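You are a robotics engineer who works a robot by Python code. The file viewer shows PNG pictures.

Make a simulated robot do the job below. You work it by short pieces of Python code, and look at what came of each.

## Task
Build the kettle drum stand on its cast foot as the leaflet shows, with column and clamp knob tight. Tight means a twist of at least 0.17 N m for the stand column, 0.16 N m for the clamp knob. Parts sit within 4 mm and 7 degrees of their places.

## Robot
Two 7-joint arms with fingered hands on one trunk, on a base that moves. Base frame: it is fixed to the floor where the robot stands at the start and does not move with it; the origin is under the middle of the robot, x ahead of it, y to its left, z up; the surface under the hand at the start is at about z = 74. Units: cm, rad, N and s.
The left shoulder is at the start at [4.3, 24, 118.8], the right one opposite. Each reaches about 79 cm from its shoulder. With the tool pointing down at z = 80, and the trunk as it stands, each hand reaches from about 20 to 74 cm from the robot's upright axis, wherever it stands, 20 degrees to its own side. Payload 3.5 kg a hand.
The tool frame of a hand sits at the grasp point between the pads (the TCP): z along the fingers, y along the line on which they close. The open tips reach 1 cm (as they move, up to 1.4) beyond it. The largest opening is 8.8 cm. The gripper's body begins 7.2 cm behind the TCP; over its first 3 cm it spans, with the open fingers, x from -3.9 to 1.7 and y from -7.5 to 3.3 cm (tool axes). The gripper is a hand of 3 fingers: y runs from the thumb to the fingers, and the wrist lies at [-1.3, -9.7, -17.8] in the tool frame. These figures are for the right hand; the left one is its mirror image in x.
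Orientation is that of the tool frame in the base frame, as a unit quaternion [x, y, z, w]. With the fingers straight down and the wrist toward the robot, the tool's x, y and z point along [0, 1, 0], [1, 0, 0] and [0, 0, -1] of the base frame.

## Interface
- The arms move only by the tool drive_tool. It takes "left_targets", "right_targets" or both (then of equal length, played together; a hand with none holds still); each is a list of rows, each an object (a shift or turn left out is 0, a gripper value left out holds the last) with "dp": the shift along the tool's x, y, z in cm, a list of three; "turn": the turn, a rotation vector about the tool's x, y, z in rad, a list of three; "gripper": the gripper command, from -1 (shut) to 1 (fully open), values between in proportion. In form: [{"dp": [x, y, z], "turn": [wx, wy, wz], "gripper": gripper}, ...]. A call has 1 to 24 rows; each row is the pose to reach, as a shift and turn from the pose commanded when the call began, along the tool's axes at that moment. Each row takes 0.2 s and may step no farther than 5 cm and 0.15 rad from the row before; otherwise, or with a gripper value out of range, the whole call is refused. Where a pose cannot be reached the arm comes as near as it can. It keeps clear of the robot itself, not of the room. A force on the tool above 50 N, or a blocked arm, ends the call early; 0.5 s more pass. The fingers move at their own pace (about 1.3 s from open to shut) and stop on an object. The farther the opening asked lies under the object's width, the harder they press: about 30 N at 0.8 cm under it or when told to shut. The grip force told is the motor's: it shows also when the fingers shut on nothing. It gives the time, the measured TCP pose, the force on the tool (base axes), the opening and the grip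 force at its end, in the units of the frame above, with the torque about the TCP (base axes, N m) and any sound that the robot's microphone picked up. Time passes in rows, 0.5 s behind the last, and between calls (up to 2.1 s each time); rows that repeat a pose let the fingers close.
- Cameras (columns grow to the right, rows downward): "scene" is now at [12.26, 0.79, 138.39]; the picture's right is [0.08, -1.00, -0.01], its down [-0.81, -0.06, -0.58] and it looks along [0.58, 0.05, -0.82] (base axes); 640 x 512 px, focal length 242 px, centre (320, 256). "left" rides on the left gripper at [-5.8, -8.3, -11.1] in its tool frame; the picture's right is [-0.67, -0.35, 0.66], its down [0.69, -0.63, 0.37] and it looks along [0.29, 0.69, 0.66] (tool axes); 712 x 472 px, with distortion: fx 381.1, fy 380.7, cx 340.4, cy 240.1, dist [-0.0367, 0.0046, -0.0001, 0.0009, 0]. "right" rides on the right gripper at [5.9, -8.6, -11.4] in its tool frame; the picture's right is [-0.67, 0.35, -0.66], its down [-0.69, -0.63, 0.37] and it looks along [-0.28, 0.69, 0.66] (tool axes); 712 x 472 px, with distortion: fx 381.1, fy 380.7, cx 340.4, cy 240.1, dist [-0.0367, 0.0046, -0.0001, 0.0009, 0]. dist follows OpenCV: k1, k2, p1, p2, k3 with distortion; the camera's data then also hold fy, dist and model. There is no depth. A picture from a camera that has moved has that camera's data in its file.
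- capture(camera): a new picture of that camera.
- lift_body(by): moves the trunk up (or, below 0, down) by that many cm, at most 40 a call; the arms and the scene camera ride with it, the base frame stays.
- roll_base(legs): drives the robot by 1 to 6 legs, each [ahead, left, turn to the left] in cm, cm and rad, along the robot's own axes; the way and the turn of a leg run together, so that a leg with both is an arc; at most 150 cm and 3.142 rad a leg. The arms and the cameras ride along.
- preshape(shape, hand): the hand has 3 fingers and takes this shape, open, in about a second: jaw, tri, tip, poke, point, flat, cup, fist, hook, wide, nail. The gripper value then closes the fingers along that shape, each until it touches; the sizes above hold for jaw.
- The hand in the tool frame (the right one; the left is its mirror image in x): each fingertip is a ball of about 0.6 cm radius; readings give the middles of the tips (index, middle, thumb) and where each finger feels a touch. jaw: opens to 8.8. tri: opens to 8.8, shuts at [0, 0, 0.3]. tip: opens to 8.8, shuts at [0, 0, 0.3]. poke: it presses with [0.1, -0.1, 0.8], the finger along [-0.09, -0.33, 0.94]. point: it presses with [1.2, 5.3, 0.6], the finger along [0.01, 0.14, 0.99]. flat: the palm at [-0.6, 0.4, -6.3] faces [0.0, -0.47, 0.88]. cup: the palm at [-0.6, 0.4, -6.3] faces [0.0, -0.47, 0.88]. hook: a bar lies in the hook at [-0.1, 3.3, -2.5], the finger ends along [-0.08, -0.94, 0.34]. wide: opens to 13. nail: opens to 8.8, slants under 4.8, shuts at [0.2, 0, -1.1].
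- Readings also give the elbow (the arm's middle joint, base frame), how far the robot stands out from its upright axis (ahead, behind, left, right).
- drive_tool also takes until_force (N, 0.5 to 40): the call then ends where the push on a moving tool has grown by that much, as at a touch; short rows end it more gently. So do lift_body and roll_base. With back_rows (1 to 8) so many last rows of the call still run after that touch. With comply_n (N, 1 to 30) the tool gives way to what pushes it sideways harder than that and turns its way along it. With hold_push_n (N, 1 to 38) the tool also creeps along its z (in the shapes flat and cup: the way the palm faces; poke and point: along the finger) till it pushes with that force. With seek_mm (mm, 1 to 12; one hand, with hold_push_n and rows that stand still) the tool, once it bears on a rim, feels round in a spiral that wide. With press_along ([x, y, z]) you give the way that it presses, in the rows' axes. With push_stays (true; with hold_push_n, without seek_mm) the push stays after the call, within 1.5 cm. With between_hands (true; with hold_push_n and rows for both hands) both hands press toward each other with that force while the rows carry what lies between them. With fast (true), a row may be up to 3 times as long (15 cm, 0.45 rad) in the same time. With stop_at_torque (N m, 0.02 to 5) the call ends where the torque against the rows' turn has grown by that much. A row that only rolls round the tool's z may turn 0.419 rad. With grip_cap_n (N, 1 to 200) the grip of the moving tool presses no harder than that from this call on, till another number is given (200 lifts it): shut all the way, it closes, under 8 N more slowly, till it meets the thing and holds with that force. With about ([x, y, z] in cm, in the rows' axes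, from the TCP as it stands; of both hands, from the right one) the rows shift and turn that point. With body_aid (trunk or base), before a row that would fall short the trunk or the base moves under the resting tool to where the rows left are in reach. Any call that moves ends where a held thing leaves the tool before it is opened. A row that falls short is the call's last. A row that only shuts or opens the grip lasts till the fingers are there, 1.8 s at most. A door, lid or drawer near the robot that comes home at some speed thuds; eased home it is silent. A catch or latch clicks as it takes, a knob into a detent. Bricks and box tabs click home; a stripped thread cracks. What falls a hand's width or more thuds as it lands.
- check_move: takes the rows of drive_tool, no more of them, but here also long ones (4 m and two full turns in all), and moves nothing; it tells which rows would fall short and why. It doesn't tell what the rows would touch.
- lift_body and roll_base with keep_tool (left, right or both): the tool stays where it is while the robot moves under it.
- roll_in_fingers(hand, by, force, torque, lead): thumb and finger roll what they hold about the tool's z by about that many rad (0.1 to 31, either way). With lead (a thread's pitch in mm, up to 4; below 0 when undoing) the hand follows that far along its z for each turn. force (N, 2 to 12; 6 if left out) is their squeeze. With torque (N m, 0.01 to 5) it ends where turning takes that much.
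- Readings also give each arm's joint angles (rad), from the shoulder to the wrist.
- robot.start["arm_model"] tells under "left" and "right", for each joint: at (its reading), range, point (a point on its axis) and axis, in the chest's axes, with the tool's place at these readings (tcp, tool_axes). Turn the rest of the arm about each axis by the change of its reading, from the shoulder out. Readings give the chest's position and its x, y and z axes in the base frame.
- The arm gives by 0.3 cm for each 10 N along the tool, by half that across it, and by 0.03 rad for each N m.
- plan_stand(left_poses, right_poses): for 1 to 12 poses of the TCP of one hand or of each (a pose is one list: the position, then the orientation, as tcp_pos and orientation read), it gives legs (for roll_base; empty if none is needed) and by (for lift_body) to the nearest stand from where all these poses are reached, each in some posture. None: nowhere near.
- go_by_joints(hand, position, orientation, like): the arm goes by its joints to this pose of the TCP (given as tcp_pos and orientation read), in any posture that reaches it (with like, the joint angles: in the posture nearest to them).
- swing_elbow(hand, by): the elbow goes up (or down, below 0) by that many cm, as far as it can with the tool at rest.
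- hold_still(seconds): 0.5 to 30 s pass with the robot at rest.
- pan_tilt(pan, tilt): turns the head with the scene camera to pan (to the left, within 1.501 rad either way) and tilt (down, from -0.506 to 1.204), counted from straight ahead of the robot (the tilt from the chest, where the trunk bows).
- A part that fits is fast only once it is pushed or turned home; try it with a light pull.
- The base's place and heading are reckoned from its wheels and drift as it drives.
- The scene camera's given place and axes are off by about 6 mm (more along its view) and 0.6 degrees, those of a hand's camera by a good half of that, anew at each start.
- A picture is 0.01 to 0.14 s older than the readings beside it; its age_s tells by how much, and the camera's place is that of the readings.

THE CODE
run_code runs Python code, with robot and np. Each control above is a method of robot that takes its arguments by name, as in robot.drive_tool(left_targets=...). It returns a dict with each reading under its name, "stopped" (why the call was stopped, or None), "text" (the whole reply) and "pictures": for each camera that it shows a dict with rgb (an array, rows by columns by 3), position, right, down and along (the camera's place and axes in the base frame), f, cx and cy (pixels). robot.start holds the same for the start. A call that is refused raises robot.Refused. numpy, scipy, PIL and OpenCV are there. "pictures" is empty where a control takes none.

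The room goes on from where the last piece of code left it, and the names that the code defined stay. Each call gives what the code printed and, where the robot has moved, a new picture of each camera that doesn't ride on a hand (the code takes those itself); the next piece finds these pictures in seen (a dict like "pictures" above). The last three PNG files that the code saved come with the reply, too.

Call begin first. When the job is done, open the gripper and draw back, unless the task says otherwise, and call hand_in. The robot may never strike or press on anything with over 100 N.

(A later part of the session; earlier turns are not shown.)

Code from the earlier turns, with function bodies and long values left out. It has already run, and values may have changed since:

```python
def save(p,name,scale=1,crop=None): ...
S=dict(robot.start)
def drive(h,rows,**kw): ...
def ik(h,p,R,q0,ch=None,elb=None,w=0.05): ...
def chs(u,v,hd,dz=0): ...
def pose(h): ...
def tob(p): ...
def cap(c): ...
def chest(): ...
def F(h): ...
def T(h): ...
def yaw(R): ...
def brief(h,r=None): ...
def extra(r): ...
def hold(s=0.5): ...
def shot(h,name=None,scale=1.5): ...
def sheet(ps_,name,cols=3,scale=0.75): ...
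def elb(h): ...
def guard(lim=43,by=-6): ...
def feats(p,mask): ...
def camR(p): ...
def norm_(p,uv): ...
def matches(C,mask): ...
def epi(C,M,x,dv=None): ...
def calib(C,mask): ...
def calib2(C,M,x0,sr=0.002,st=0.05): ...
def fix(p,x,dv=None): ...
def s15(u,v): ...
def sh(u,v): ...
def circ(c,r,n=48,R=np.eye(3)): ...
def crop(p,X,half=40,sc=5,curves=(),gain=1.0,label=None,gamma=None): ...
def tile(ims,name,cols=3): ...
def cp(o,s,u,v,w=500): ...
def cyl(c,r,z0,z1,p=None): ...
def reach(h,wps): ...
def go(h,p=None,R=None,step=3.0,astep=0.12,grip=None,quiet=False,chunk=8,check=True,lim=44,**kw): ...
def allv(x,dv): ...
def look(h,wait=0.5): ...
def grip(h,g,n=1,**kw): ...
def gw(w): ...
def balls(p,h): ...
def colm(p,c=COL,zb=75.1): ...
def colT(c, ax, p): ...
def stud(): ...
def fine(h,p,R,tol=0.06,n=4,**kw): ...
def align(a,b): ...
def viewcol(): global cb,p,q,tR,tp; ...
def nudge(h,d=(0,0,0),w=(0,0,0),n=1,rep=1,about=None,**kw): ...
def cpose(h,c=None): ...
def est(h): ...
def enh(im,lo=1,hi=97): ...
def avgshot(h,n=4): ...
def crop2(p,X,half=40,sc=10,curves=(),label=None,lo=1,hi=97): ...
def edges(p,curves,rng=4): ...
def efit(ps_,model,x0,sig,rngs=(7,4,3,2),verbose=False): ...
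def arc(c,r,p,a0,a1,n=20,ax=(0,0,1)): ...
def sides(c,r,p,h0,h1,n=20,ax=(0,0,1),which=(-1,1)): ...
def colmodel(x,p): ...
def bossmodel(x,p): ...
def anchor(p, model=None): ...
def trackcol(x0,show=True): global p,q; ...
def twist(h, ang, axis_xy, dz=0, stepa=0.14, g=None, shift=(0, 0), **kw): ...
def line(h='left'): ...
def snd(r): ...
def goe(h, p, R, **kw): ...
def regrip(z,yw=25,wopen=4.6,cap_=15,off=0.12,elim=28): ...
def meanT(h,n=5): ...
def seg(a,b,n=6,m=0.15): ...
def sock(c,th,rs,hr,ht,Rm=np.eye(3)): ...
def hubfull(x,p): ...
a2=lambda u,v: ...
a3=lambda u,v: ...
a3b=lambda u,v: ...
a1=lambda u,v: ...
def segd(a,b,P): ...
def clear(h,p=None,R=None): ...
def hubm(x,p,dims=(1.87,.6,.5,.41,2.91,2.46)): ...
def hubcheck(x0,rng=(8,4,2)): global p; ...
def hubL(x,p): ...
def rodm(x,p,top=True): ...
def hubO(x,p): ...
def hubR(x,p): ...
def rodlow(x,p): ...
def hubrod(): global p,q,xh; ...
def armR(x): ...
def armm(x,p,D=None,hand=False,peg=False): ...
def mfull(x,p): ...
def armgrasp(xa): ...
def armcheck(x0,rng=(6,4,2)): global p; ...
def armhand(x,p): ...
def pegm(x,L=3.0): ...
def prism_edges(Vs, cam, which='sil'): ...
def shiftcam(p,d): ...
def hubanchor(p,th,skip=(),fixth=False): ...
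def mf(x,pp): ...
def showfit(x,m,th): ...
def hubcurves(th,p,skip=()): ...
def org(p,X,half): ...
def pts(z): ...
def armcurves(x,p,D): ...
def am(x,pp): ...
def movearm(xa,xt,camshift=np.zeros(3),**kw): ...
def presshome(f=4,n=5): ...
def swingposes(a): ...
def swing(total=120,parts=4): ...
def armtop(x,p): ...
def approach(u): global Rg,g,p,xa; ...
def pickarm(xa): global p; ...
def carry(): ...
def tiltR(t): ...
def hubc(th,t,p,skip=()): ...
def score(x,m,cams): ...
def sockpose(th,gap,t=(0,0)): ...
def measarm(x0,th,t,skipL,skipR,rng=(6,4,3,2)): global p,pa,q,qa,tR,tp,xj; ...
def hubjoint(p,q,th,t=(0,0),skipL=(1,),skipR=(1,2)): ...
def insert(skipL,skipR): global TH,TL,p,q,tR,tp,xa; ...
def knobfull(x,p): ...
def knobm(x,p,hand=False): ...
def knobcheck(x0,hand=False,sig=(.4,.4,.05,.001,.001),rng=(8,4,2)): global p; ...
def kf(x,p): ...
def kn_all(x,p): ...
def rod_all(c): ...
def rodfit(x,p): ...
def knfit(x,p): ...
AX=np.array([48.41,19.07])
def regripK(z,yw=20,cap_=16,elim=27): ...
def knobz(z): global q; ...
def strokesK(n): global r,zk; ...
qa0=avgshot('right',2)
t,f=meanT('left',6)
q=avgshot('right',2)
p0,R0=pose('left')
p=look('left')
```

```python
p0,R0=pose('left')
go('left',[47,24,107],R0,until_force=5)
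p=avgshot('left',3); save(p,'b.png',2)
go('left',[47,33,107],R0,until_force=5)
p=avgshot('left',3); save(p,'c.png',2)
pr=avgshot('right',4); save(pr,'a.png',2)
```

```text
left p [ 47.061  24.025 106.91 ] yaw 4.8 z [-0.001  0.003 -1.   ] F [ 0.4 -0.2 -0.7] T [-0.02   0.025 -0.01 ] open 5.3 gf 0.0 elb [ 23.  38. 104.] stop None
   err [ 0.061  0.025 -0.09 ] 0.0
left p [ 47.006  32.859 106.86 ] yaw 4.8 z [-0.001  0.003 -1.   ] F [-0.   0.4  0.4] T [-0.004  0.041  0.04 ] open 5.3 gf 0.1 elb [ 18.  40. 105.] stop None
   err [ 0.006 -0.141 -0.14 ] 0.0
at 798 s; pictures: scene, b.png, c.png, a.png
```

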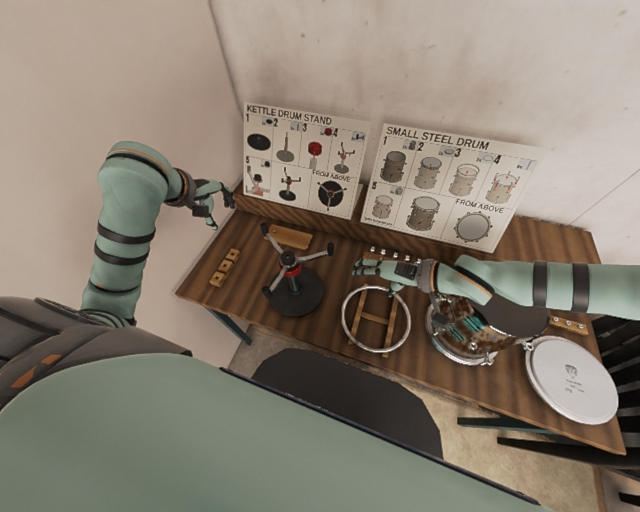

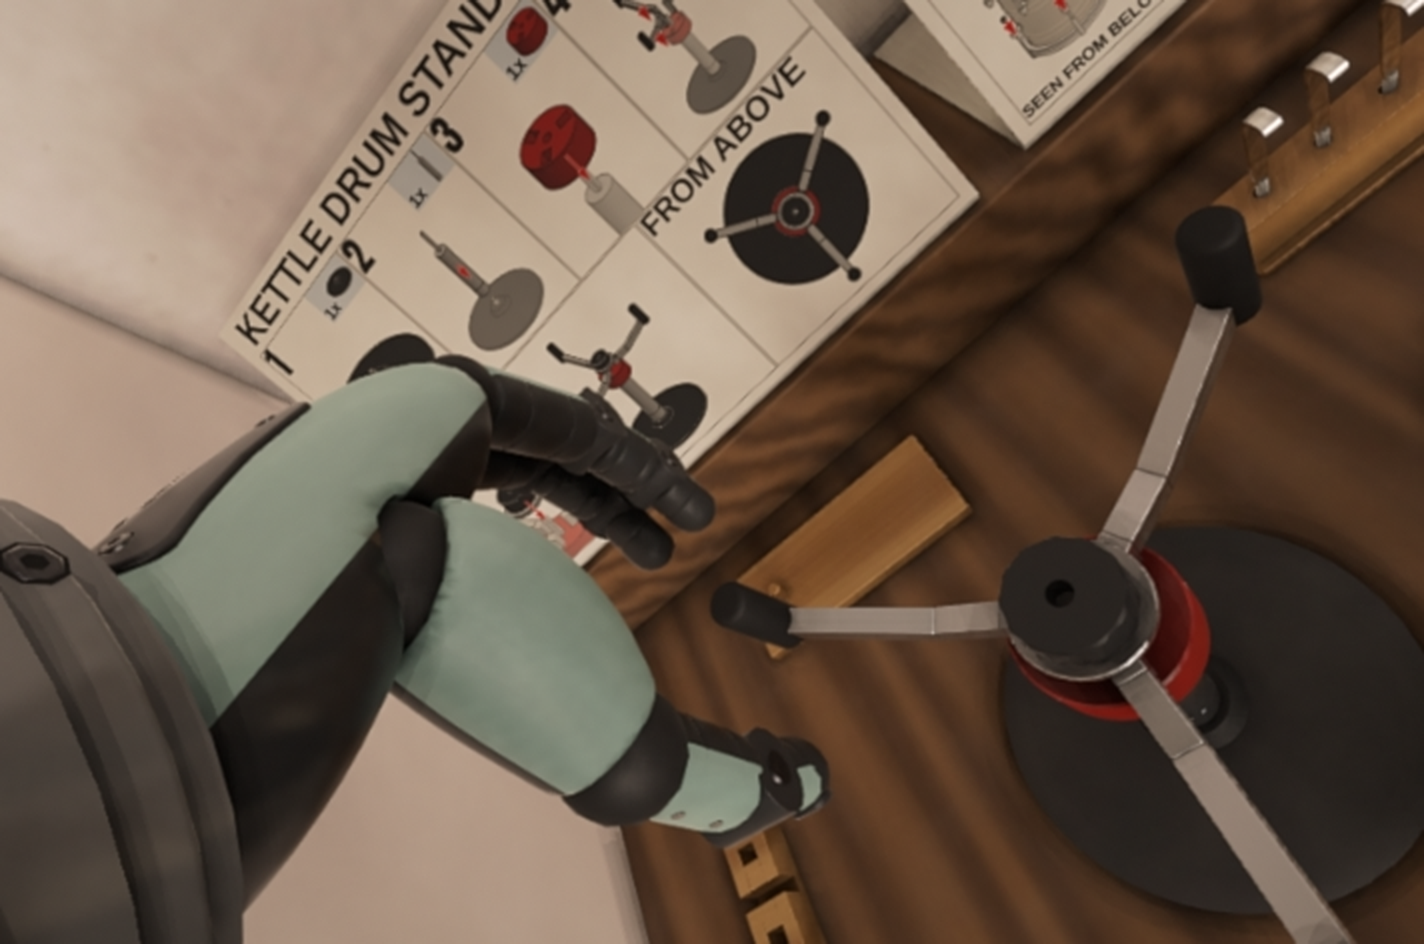

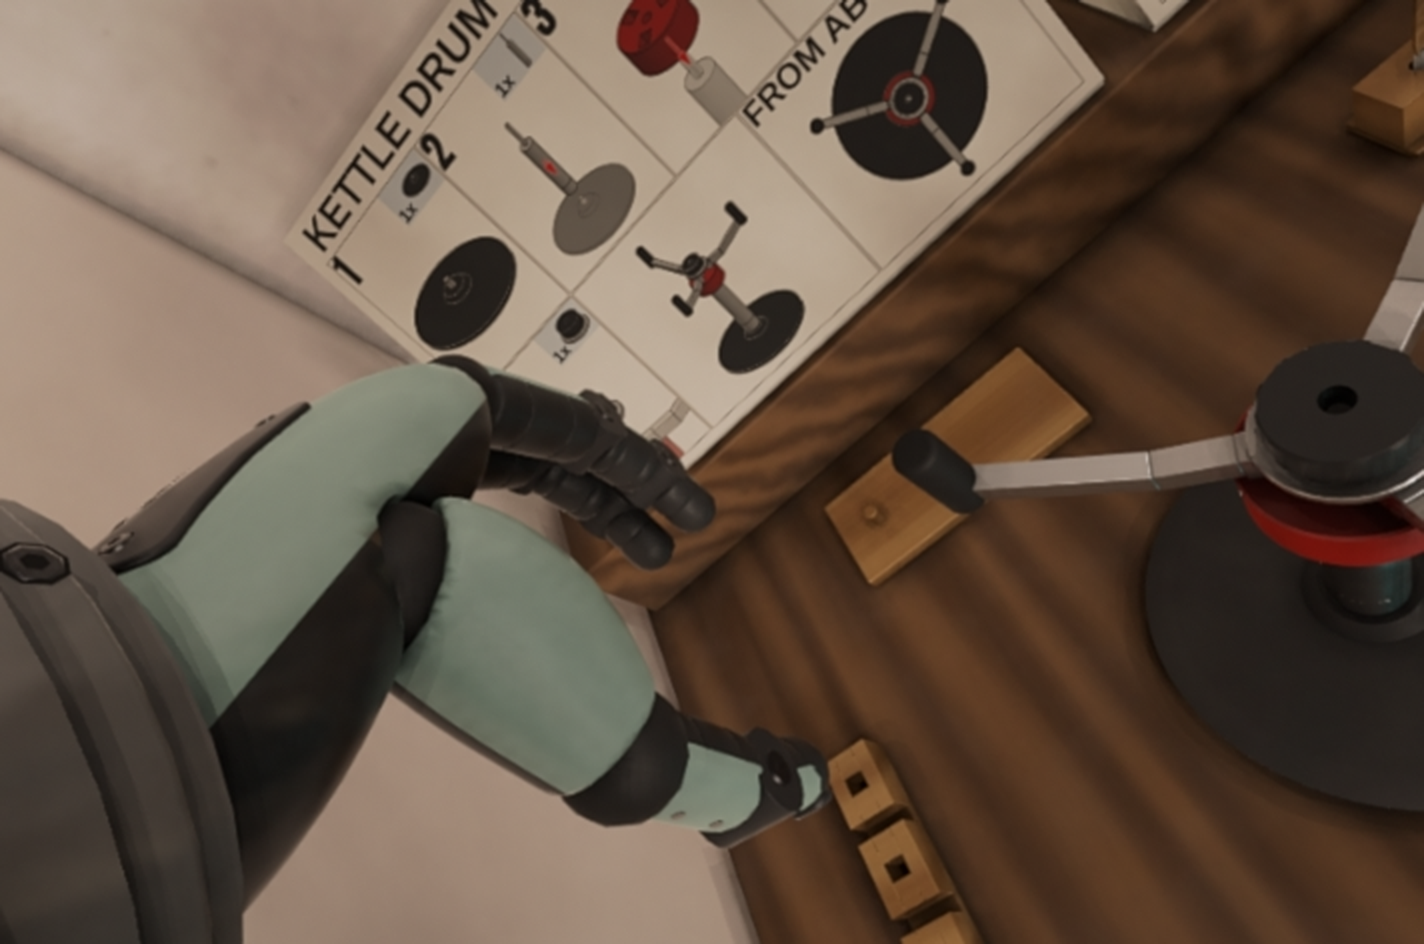

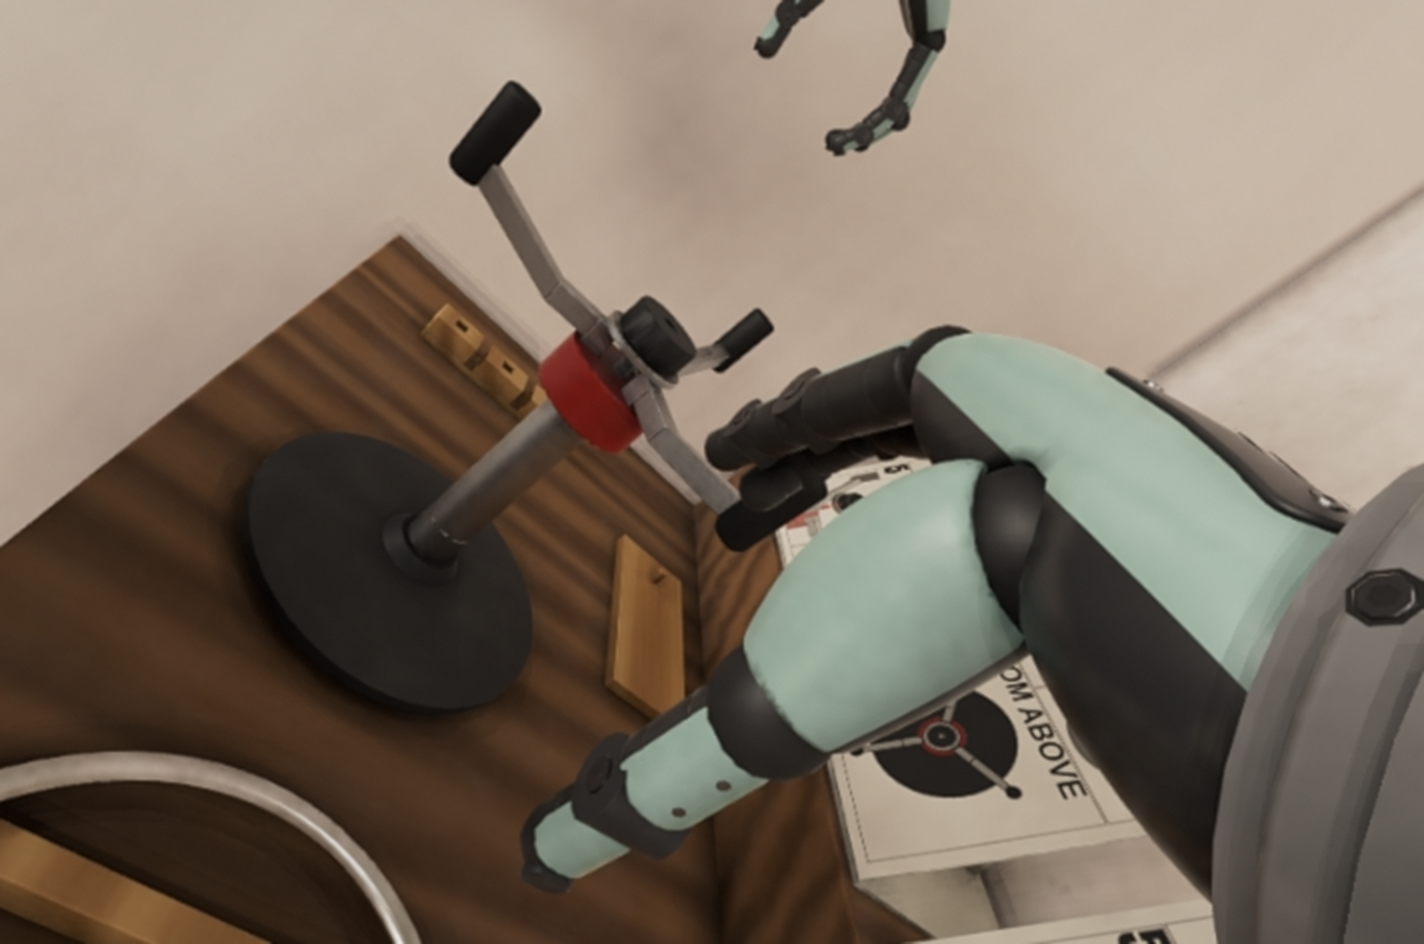

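```python
from PIL import Image
im=Image.fromarray(np.clip(pr['rgb'],0,255).astype(np.uint8))
a=im.crop((250,125,370,245)).resize((840,840),Image.BICUBIC)
b=im.crop((160,215,280,335)).resize((840,840),Image.BICUBIC)
c=Image.new('RGB',(1680,840)); c.paste(a,(0,0)); c.paste(b,(840,0))
c=Image.fromarray((255*(np.asarray(c)/255.)**0.7).astype(np.uint8)); c.save('a.png')
pR,RR=pose('right')
print(pR)
go('right',[46,-10,103],RR,until_force=5)
hold(3)
p=avgshot('right',3); save(p,'b.png',2)
```

```text
[47.496 -3.017 96.   ]
right p [ 45.855  -9.968 103.08 ] yaw 84.0 z [ 0.039  0.401 -0.915] F [-0.  -0.5 -0.1] T [ 0.031  0.032 -0.03 ] open 8.55 gf 0.0 elb [ 38. -47. 134.] stop None
   err [-0.145  0.032  0.08 ] 0.0
at 805 s; pictures: scene, a.png, b.png
```

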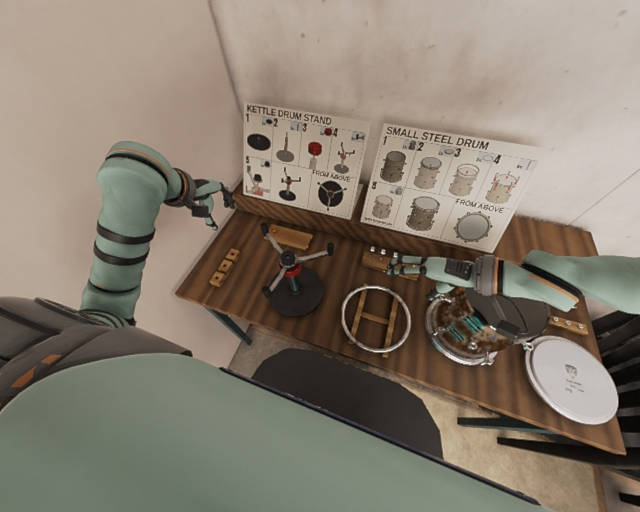

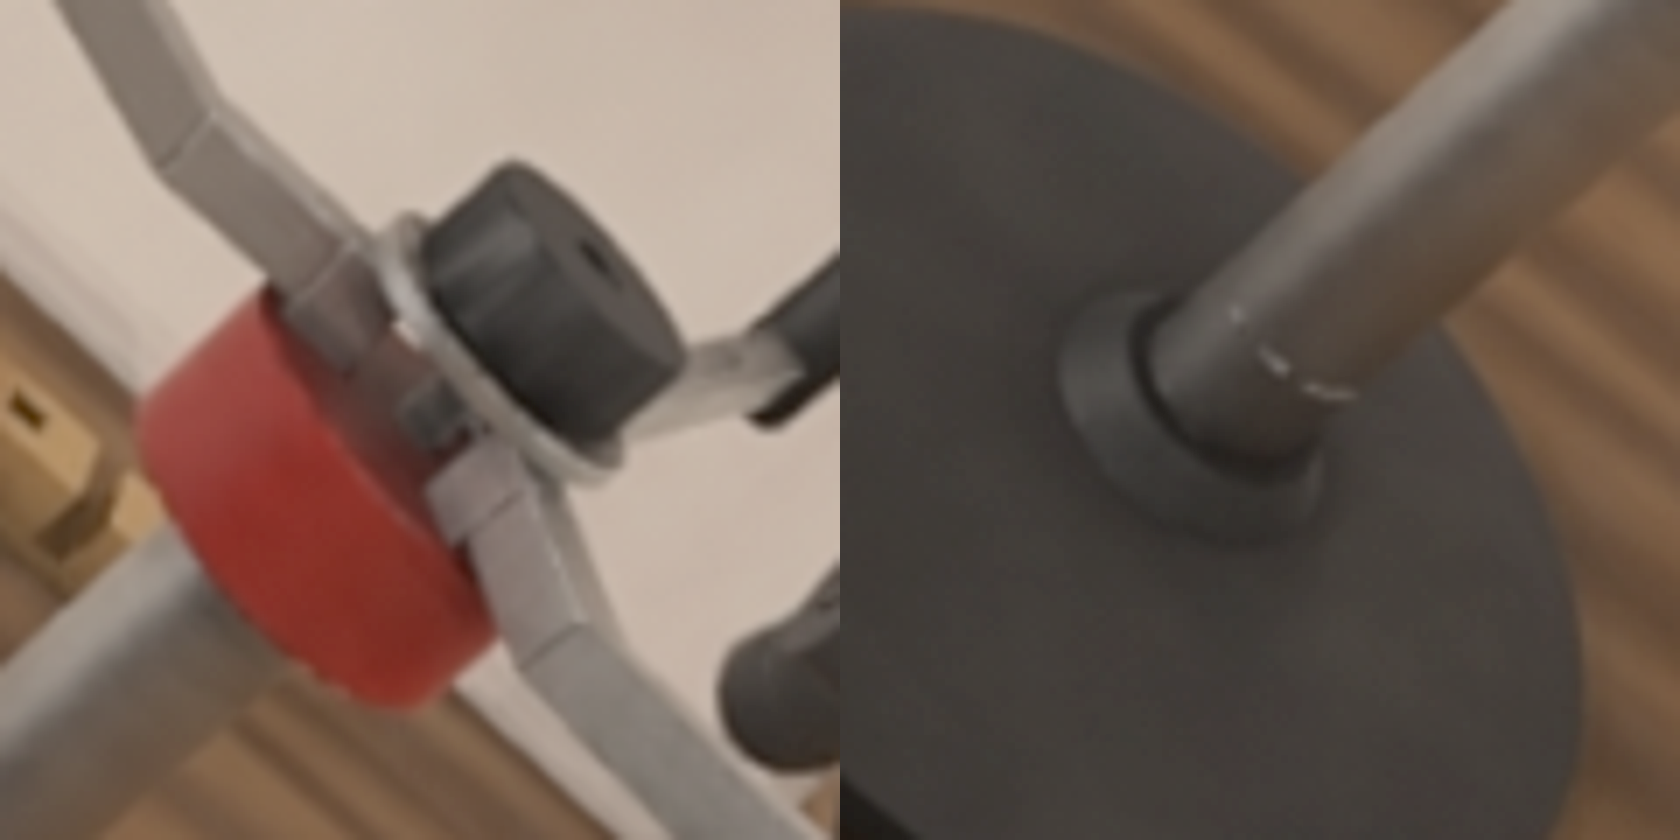

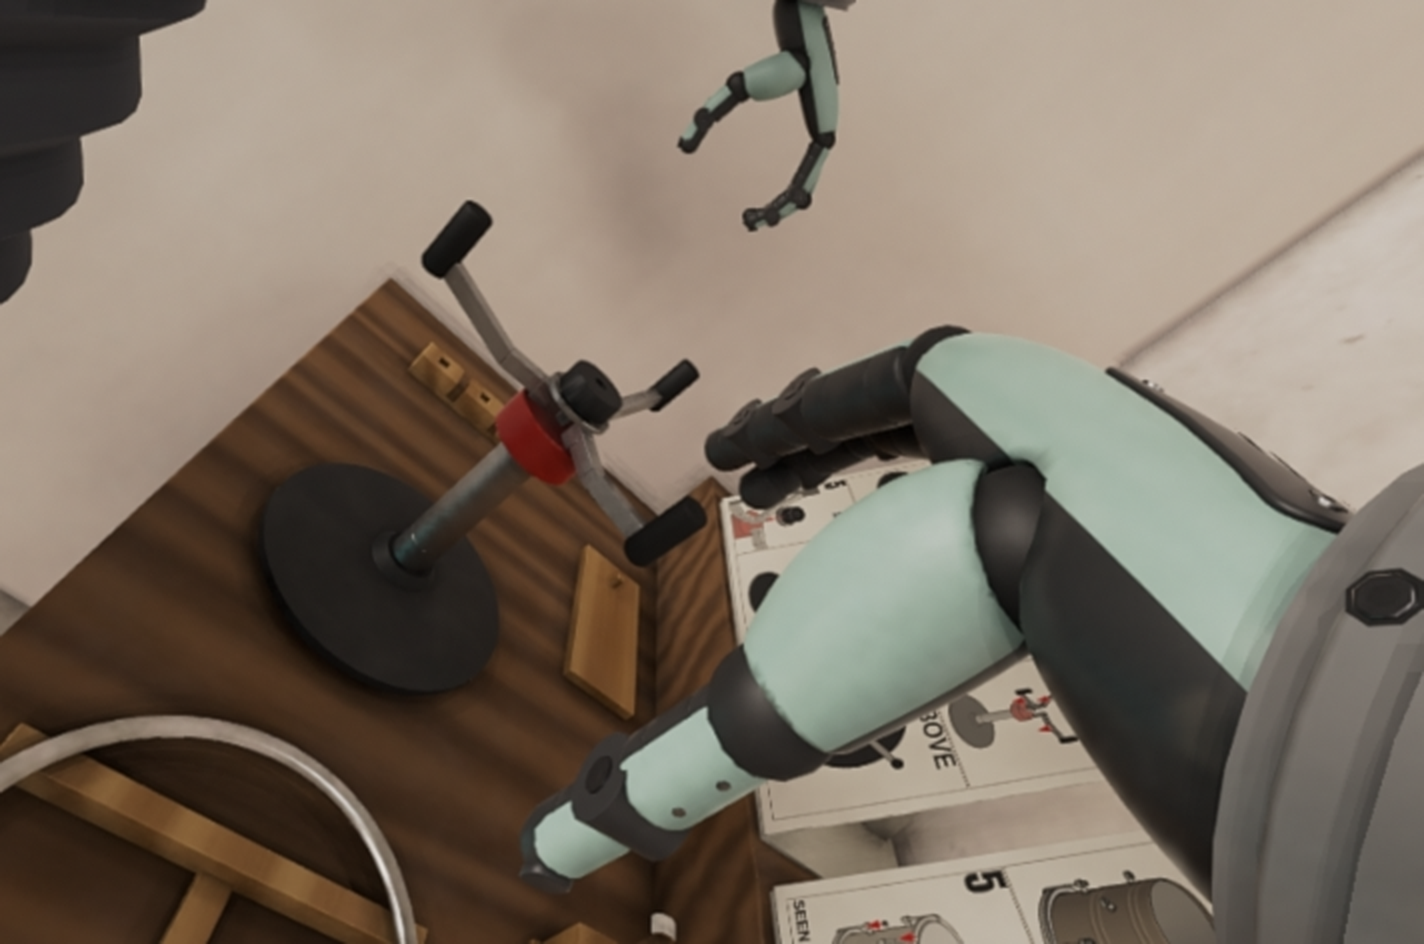

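```python
drive('left',[{'gripper':1.0}]*4)
print(brief('left')); print(brief('right'))
s0=robot.start['pictures']['scene']['rgb']
s1=robot.capture(camera='scene')['pictures']['scene']['rgb']
c=np.concatenate([s0,s1],1); Image.fromarray(c.astype(np.uint8)).resize((1920,768),Image.BICUBIC).save('a.png')
```

```text
left p [ 46.957  32.819 107.09 ] yaw 4.8 z [-0.001  0.003 -1.   ] F [-0.4  0.7  0.8] T [ 0.023 -0.034 -0.01 ] open 8.68 gf 0.1 elb [ 18.  40. 105.] stop None
None
right p [ 45.889  -9.945 103.07 ] yaw 84.0 z [ 0.039  0.401 -0.915] F [-0.1 -0.1  0.4] T [0.009 0.003 0.01 ] open 8.55 gf 0.1 elb [ 38. -47. 134.] stop None
None
at 807 s; pictures: scene, a.png
```

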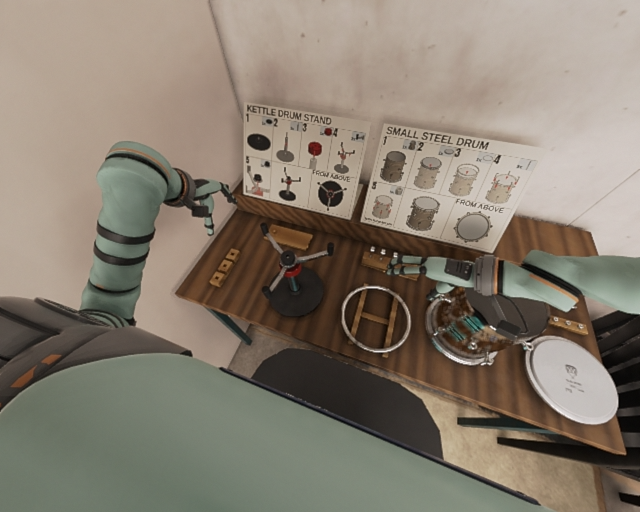

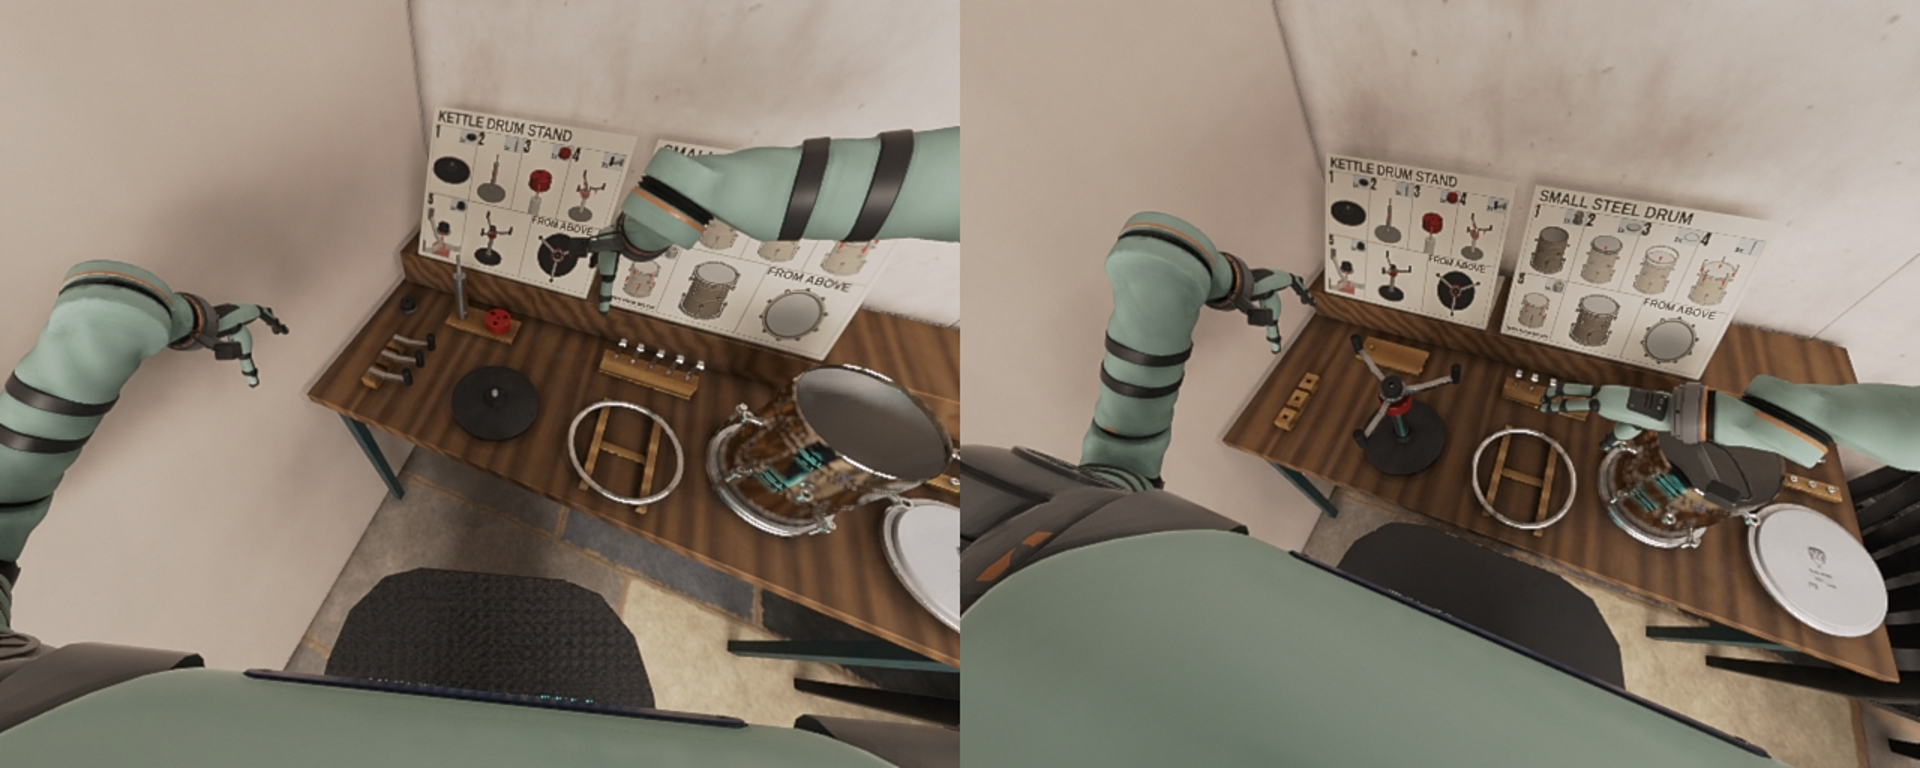

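Request:
hand_in()

```text
Handed in.
```

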